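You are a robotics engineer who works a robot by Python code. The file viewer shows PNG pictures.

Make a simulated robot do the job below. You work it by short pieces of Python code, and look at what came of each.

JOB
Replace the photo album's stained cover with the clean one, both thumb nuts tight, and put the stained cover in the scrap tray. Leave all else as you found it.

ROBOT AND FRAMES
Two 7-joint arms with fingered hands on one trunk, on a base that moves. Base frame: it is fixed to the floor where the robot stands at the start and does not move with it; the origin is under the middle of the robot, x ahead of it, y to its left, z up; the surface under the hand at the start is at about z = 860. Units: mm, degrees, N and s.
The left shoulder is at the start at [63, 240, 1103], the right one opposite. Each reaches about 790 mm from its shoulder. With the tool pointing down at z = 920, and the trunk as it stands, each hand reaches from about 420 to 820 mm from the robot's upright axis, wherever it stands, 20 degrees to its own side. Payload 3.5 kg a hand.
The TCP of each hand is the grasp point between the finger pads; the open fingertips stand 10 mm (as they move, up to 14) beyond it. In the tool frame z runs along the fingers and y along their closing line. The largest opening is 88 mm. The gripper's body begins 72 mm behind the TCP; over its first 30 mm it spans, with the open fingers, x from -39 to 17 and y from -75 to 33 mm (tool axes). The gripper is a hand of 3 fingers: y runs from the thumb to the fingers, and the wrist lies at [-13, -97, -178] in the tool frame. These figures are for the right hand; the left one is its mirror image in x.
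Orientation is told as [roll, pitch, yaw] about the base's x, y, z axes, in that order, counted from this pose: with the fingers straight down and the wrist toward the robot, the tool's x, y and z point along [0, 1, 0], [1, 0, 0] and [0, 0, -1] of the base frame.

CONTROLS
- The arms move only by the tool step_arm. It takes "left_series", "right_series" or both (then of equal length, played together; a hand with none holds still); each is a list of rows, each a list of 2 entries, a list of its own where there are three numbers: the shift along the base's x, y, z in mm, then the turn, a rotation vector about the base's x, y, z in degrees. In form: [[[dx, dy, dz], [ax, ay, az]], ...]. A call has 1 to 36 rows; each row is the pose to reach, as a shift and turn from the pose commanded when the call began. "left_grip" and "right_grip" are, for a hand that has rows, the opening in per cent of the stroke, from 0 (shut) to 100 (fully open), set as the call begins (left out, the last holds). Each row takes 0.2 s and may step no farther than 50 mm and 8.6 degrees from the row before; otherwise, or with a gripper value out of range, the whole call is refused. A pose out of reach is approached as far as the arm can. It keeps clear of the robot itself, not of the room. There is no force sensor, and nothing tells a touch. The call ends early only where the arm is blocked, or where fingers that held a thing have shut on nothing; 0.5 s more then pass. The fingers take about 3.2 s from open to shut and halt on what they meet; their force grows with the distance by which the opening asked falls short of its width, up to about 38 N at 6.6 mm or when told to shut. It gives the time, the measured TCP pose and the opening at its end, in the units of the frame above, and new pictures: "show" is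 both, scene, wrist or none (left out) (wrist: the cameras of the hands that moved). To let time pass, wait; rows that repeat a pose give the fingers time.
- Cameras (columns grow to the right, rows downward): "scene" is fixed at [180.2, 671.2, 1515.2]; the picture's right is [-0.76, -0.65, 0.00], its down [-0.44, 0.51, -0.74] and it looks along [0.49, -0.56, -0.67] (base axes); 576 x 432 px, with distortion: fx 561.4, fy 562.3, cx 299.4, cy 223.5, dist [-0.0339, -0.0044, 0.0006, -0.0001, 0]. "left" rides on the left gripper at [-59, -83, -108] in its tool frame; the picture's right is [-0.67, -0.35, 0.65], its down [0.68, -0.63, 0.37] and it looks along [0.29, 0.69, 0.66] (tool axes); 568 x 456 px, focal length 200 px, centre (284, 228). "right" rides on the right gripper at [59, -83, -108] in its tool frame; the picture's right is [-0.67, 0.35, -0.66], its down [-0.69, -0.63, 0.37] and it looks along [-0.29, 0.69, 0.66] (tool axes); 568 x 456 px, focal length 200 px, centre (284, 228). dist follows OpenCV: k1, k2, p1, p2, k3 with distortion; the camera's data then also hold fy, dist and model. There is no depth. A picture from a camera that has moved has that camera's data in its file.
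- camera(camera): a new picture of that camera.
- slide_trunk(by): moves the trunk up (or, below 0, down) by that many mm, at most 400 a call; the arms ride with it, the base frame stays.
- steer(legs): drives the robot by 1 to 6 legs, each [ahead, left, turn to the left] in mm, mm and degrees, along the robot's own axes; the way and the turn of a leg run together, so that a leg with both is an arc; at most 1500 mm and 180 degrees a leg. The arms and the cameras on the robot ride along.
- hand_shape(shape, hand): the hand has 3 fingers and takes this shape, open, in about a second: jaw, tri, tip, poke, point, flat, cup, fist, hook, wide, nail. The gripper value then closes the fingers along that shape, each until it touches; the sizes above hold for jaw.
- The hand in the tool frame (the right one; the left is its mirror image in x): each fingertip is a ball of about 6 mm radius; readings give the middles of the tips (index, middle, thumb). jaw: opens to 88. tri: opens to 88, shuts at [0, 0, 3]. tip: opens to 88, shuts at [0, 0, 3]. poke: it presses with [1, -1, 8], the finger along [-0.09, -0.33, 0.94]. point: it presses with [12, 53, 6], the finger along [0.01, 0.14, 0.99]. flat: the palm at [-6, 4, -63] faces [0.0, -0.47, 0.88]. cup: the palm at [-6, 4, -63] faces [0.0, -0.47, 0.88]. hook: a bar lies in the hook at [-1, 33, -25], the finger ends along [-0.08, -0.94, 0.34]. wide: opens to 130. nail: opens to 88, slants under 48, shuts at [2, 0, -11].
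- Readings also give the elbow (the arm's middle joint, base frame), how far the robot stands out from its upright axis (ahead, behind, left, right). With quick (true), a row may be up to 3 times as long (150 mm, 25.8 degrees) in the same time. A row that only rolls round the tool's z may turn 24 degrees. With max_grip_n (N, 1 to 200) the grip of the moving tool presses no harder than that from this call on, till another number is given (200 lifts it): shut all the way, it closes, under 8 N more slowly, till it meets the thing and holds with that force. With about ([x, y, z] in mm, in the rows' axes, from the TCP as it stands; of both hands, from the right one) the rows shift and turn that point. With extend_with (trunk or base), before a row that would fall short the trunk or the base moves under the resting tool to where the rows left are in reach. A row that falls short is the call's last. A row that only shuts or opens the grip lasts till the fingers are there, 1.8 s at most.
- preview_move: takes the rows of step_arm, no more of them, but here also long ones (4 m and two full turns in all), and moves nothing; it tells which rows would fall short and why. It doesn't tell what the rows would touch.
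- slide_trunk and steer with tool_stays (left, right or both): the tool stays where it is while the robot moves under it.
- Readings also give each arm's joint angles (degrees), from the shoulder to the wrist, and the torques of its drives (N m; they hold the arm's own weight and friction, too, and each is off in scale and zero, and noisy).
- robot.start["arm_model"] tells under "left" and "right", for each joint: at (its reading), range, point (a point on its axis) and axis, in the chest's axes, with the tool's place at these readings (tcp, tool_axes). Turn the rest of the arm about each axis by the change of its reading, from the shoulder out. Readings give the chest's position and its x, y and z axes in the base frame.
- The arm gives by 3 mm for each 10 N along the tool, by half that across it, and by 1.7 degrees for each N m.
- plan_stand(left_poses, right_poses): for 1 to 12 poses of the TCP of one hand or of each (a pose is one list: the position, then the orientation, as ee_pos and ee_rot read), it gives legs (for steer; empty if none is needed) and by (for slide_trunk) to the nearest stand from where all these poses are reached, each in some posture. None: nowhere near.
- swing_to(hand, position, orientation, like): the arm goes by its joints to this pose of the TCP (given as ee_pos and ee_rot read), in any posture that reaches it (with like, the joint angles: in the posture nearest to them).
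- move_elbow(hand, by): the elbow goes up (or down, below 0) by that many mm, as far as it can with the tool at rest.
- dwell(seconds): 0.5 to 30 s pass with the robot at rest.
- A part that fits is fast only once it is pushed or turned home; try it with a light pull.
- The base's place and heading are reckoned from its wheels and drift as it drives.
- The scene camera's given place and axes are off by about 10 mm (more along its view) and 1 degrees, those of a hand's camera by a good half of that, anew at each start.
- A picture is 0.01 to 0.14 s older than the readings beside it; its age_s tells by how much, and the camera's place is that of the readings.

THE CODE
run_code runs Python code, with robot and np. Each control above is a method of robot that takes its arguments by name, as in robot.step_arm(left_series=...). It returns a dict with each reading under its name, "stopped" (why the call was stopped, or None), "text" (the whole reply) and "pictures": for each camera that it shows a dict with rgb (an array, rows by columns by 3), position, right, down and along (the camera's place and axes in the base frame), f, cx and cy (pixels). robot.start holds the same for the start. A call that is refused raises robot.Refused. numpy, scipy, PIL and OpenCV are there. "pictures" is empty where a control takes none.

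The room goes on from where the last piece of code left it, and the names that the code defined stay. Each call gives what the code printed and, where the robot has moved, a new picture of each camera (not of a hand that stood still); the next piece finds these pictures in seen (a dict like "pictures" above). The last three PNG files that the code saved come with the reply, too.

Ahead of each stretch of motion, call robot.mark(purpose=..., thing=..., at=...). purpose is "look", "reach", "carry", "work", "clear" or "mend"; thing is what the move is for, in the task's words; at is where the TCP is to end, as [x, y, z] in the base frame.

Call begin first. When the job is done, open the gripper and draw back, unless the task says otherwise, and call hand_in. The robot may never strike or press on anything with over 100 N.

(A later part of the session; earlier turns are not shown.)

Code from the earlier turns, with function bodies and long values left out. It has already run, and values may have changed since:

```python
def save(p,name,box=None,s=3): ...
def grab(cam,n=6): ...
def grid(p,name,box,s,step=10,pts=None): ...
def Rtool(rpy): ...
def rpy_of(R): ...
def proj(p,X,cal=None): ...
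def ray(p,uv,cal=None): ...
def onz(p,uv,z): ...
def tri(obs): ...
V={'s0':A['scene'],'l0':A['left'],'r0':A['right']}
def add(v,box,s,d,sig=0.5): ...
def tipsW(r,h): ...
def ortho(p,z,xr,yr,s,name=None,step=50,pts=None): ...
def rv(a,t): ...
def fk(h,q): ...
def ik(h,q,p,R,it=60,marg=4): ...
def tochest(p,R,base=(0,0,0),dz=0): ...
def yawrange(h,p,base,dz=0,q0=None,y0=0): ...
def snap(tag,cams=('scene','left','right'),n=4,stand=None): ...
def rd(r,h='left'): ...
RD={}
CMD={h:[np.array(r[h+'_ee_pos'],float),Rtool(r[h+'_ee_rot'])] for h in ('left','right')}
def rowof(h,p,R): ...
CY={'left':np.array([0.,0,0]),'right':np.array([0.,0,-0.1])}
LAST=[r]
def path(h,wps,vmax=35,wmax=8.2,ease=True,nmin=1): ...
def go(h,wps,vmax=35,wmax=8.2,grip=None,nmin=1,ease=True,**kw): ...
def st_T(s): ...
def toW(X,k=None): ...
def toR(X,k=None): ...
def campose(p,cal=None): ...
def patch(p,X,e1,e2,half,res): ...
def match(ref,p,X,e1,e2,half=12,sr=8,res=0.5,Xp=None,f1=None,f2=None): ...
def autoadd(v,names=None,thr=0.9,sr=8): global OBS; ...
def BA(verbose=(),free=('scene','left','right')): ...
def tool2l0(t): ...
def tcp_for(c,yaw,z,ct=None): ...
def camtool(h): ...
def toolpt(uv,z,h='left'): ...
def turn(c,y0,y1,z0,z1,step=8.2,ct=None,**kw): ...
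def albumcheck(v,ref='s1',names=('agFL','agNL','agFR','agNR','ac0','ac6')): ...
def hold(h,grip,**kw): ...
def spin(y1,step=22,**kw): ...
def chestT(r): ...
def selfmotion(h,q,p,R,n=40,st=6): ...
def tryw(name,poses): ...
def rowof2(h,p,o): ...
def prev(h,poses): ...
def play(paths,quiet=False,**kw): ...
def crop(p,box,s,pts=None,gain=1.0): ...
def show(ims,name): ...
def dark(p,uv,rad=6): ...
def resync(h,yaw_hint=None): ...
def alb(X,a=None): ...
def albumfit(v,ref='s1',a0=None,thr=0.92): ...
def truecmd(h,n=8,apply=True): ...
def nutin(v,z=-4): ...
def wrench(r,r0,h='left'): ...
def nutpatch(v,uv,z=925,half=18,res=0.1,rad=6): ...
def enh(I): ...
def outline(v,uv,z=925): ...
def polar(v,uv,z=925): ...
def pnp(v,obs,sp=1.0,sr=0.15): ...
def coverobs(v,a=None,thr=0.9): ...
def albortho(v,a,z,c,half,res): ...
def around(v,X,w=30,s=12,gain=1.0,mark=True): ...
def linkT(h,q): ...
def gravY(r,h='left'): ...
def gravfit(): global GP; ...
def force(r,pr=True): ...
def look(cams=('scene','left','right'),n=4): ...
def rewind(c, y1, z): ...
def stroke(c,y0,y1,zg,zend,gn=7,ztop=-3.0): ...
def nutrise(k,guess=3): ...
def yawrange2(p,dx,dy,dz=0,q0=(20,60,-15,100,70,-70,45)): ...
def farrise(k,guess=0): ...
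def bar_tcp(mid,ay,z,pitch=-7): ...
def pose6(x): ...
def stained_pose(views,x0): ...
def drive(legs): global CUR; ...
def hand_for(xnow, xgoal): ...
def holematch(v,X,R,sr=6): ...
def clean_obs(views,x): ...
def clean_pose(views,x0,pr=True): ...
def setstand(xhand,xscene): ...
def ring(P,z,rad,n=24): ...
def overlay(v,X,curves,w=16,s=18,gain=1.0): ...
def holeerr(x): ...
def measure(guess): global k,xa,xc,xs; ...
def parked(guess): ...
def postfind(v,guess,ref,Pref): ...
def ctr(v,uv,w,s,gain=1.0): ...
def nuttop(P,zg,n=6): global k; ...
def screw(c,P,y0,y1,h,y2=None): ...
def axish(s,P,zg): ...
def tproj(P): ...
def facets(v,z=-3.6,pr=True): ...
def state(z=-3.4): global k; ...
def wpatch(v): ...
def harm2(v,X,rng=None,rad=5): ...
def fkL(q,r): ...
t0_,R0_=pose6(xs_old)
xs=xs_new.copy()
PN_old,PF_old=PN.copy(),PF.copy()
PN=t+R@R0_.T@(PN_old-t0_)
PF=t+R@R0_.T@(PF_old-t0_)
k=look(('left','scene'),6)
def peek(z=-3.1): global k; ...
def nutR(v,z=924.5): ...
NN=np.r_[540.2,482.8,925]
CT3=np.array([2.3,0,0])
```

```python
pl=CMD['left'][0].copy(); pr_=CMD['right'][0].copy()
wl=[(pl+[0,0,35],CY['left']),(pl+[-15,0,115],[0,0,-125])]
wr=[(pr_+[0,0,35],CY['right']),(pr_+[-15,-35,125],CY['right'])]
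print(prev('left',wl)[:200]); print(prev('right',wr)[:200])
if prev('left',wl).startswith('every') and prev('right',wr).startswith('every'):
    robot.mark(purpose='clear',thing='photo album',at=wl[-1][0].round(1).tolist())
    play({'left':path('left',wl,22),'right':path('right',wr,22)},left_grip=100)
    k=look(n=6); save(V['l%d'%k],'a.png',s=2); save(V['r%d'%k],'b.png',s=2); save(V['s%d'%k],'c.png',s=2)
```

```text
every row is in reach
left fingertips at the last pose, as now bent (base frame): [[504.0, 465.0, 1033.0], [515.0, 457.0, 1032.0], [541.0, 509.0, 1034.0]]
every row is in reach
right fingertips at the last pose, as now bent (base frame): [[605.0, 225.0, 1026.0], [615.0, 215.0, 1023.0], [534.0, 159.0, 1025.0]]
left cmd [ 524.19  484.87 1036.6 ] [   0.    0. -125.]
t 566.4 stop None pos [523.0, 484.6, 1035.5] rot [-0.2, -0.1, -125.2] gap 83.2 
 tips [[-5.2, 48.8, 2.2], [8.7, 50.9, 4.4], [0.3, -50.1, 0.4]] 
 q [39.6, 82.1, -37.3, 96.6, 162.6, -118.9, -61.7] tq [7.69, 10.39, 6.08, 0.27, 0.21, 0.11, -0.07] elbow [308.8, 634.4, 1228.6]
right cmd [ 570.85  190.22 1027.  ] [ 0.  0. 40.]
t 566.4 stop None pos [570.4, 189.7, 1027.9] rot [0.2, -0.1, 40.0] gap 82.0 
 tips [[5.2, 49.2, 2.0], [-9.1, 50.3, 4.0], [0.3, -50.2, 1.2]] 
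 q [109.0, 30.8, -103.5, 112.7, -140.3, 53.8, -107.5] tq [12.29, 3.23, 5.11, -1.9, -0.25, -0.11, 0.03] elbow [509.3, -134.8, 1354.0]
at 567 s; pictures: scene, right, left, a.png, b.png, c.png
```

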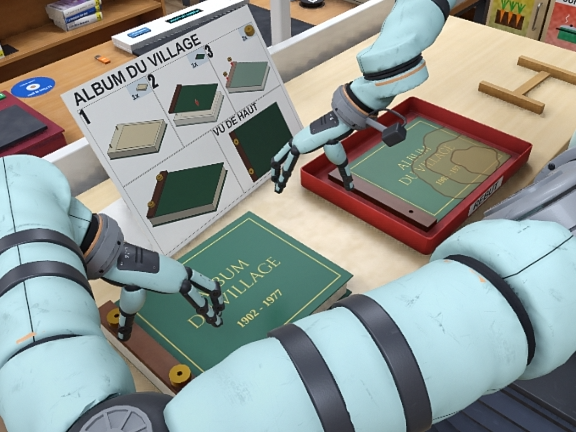

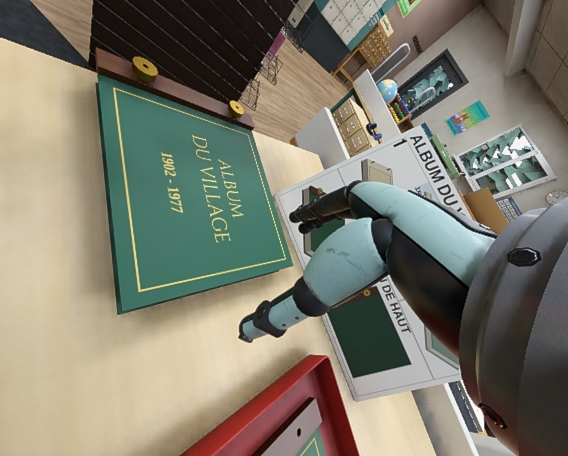

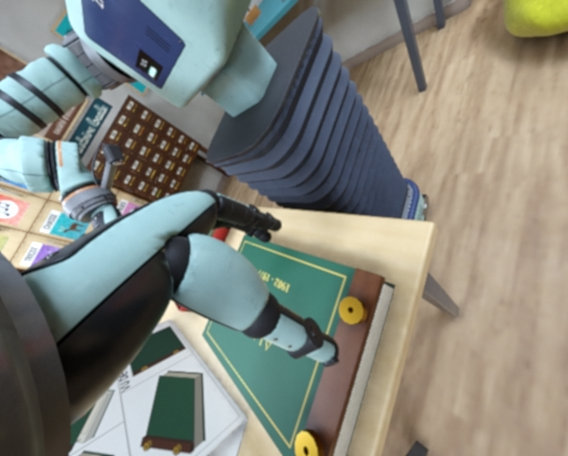

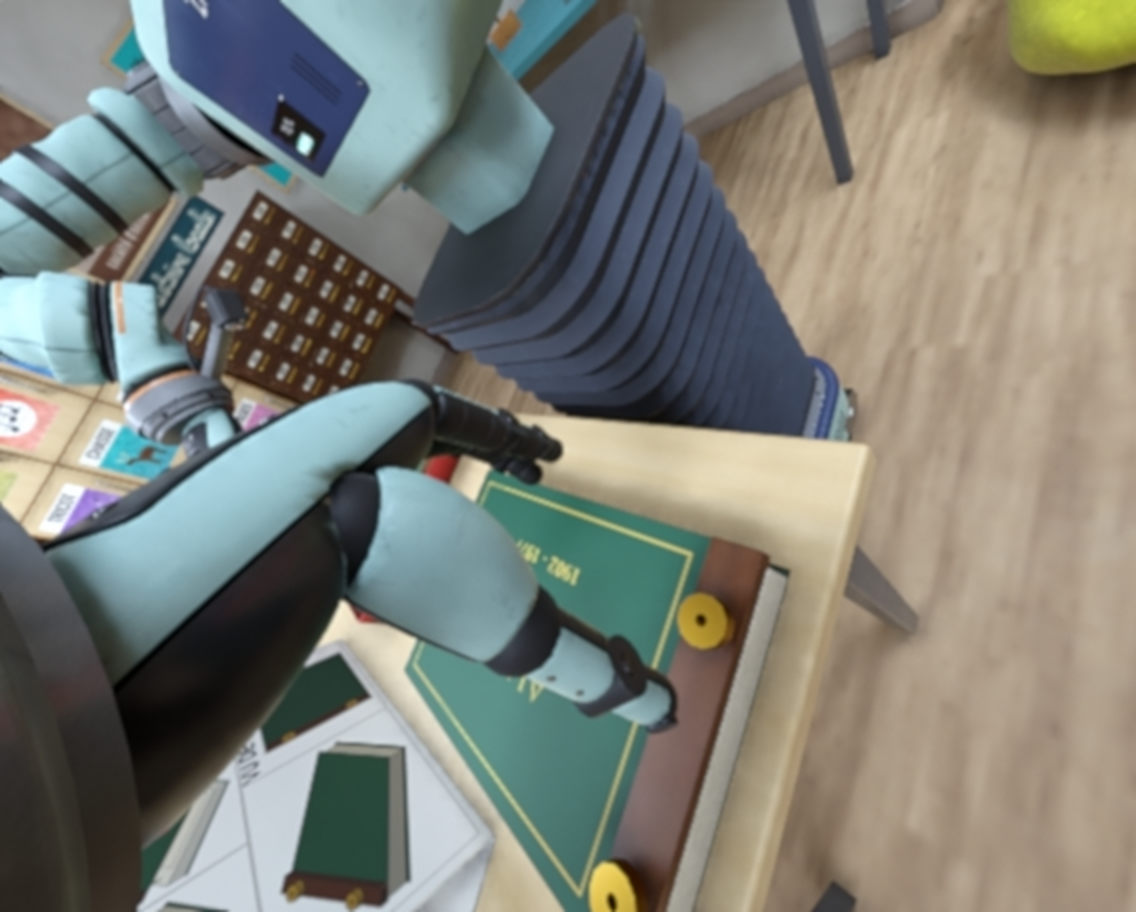

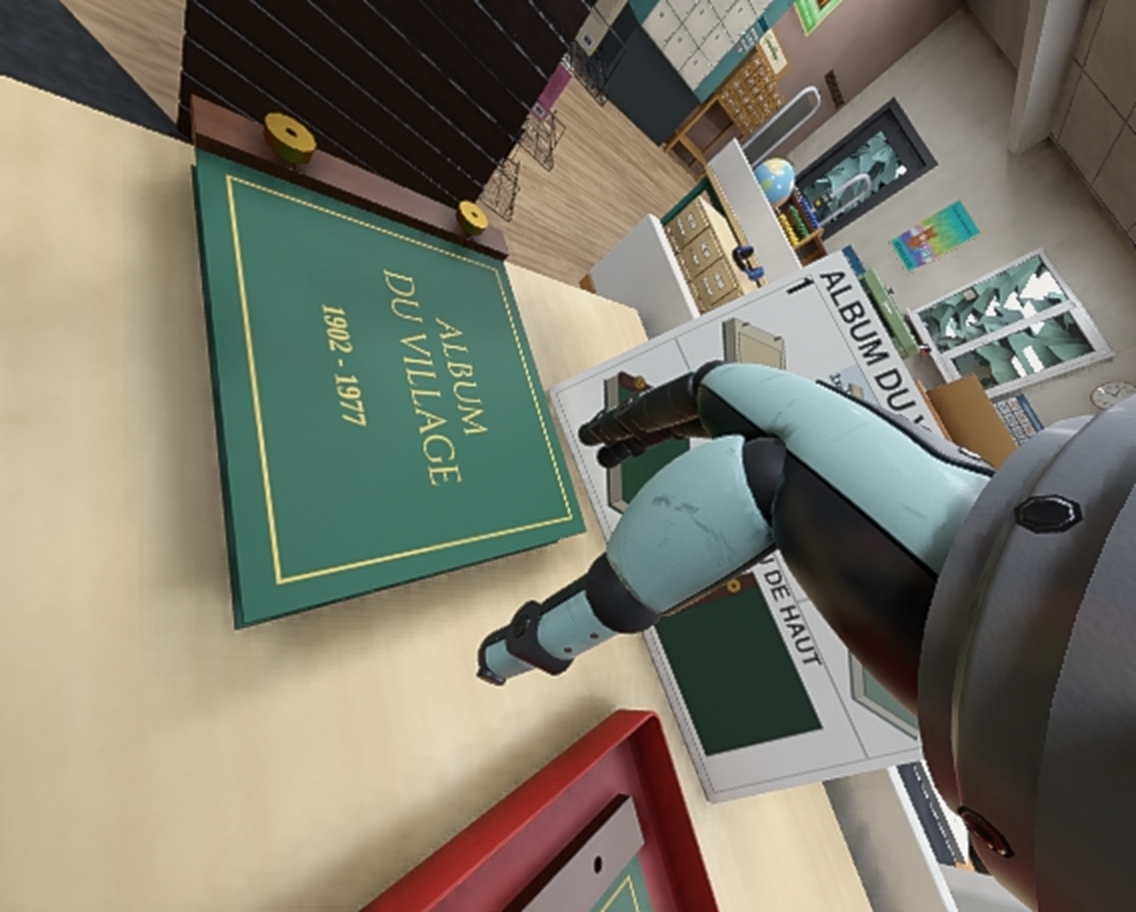

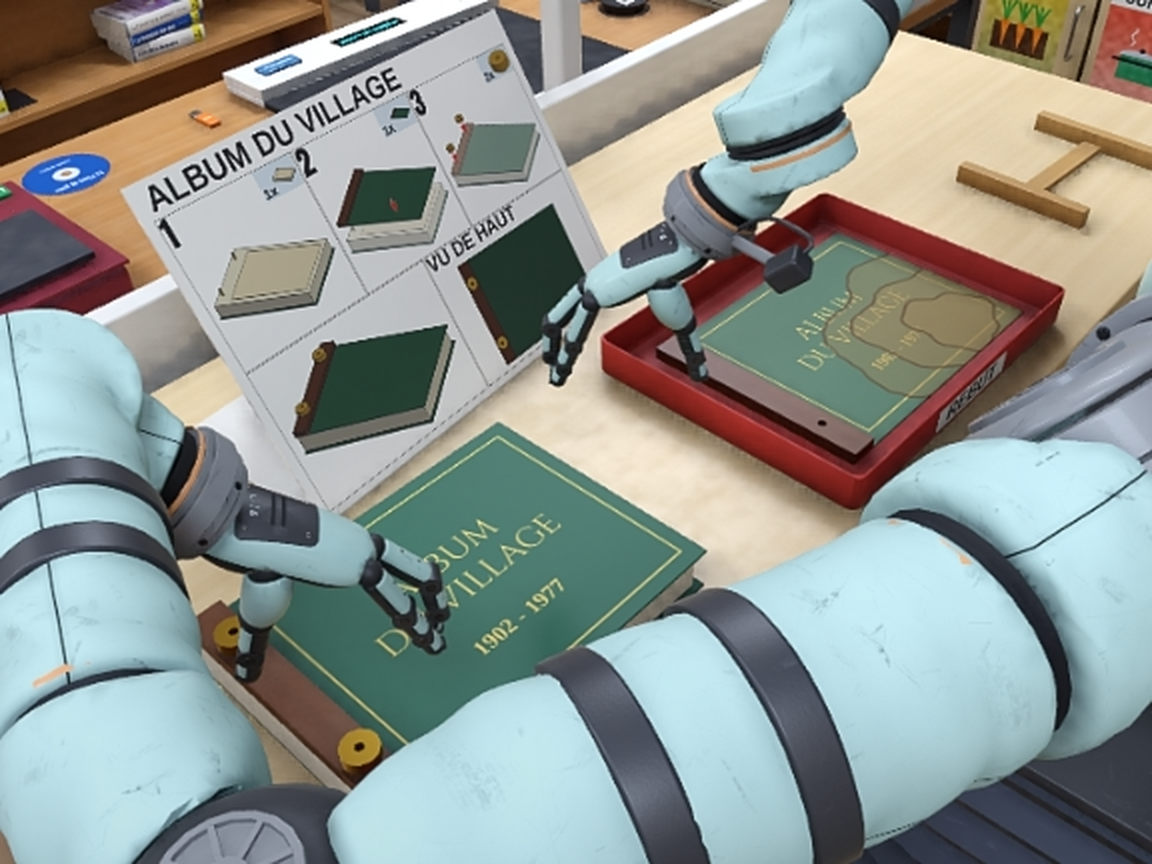

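```python
xf=clean_pose(['s%d'%k],xs); t,R=pose6(xf); print('shift of bar',t[:2]-np.array([609.8,457.0]),'turn',xf[5]-0.48)
PNf=t+R@R0_.T@(PN_old-t0_); print('near top',axish('s%d'%k,PNf,924.5))
s,l,r_='s%d'%k,'l%d'%k,'r%d'%k
for v in (l,r_):
    ob=[(t+R@m,uv) for vv,m,uv in clean_obs([v],xf)]; print(v,len(ob))
    if len(ob)>=4: pnp(v,ob)
for nm,ul,ur in (('near',(350,310),(145,65)),('far',(306,450),(236,107))):
    X=tri([(V[l],dark(V[l],dark(V[l],ul,4),3)),(V[r_],dark(V[r_],dark(V[r_],ur,3),2))]); print(nm,X,'over bar',(R.T@(X-t)).round(2))
show([V['s0']['rgb'],V[s]['rgb']],'a.png')
show([crop(V[r_],(120,42,170,92),12,gain=1.5),crop(V[r_],(211,83,261,133),12,gain=1.5)],'b.png')
```

```text
{'s144': 5} [614.23 479.81 909.28   0.02  -0.11  -1.65] rms 0.04
shift of bar [ 4.43 22.81] turn -2.133202225501927
near top (np.float64(924.6), np.float64(0.0))
l144 3
r144 13
r144 err [-0.88 -2.09  0.89  0.03  0.01 -0.04] res 0.1740715177572838 13
near [547.24 482.   923.82] over bar [-67.     0.27  14.67]
far [683.7  478.03 923.61] over bar [69.52  0.23 14.21]
at 567 s; pictures: a.png, b.png
```

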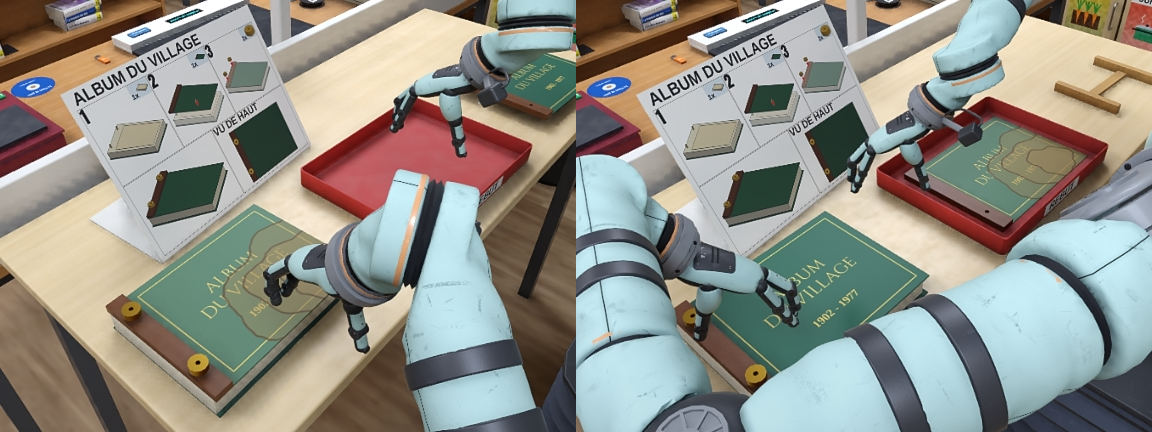

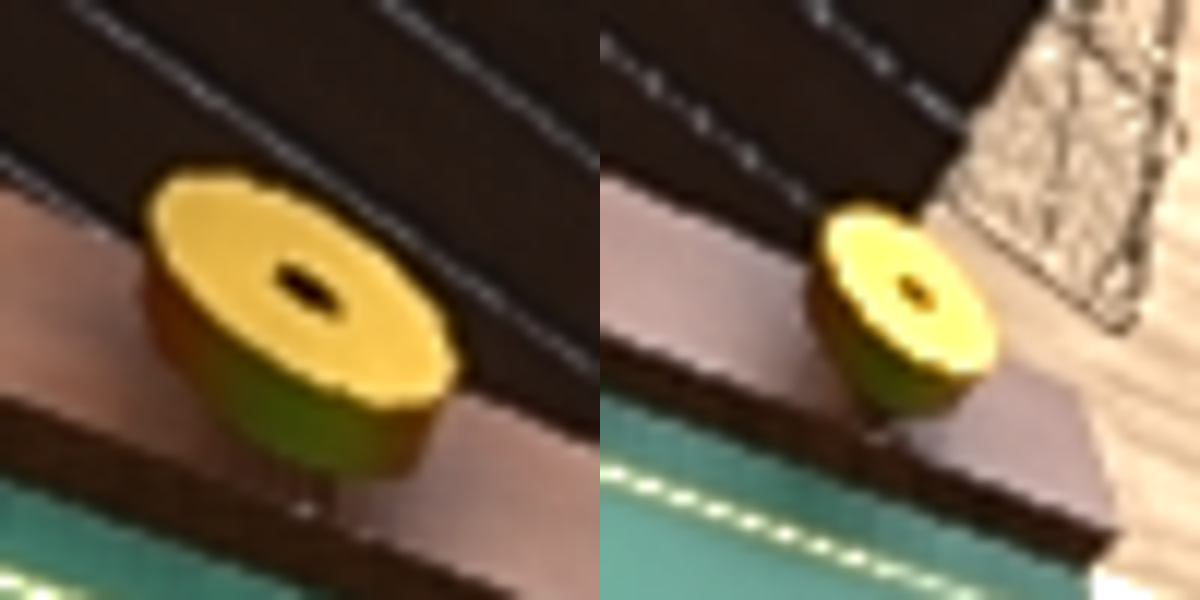

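Request:
hand_in()

```text
Handed in.
```

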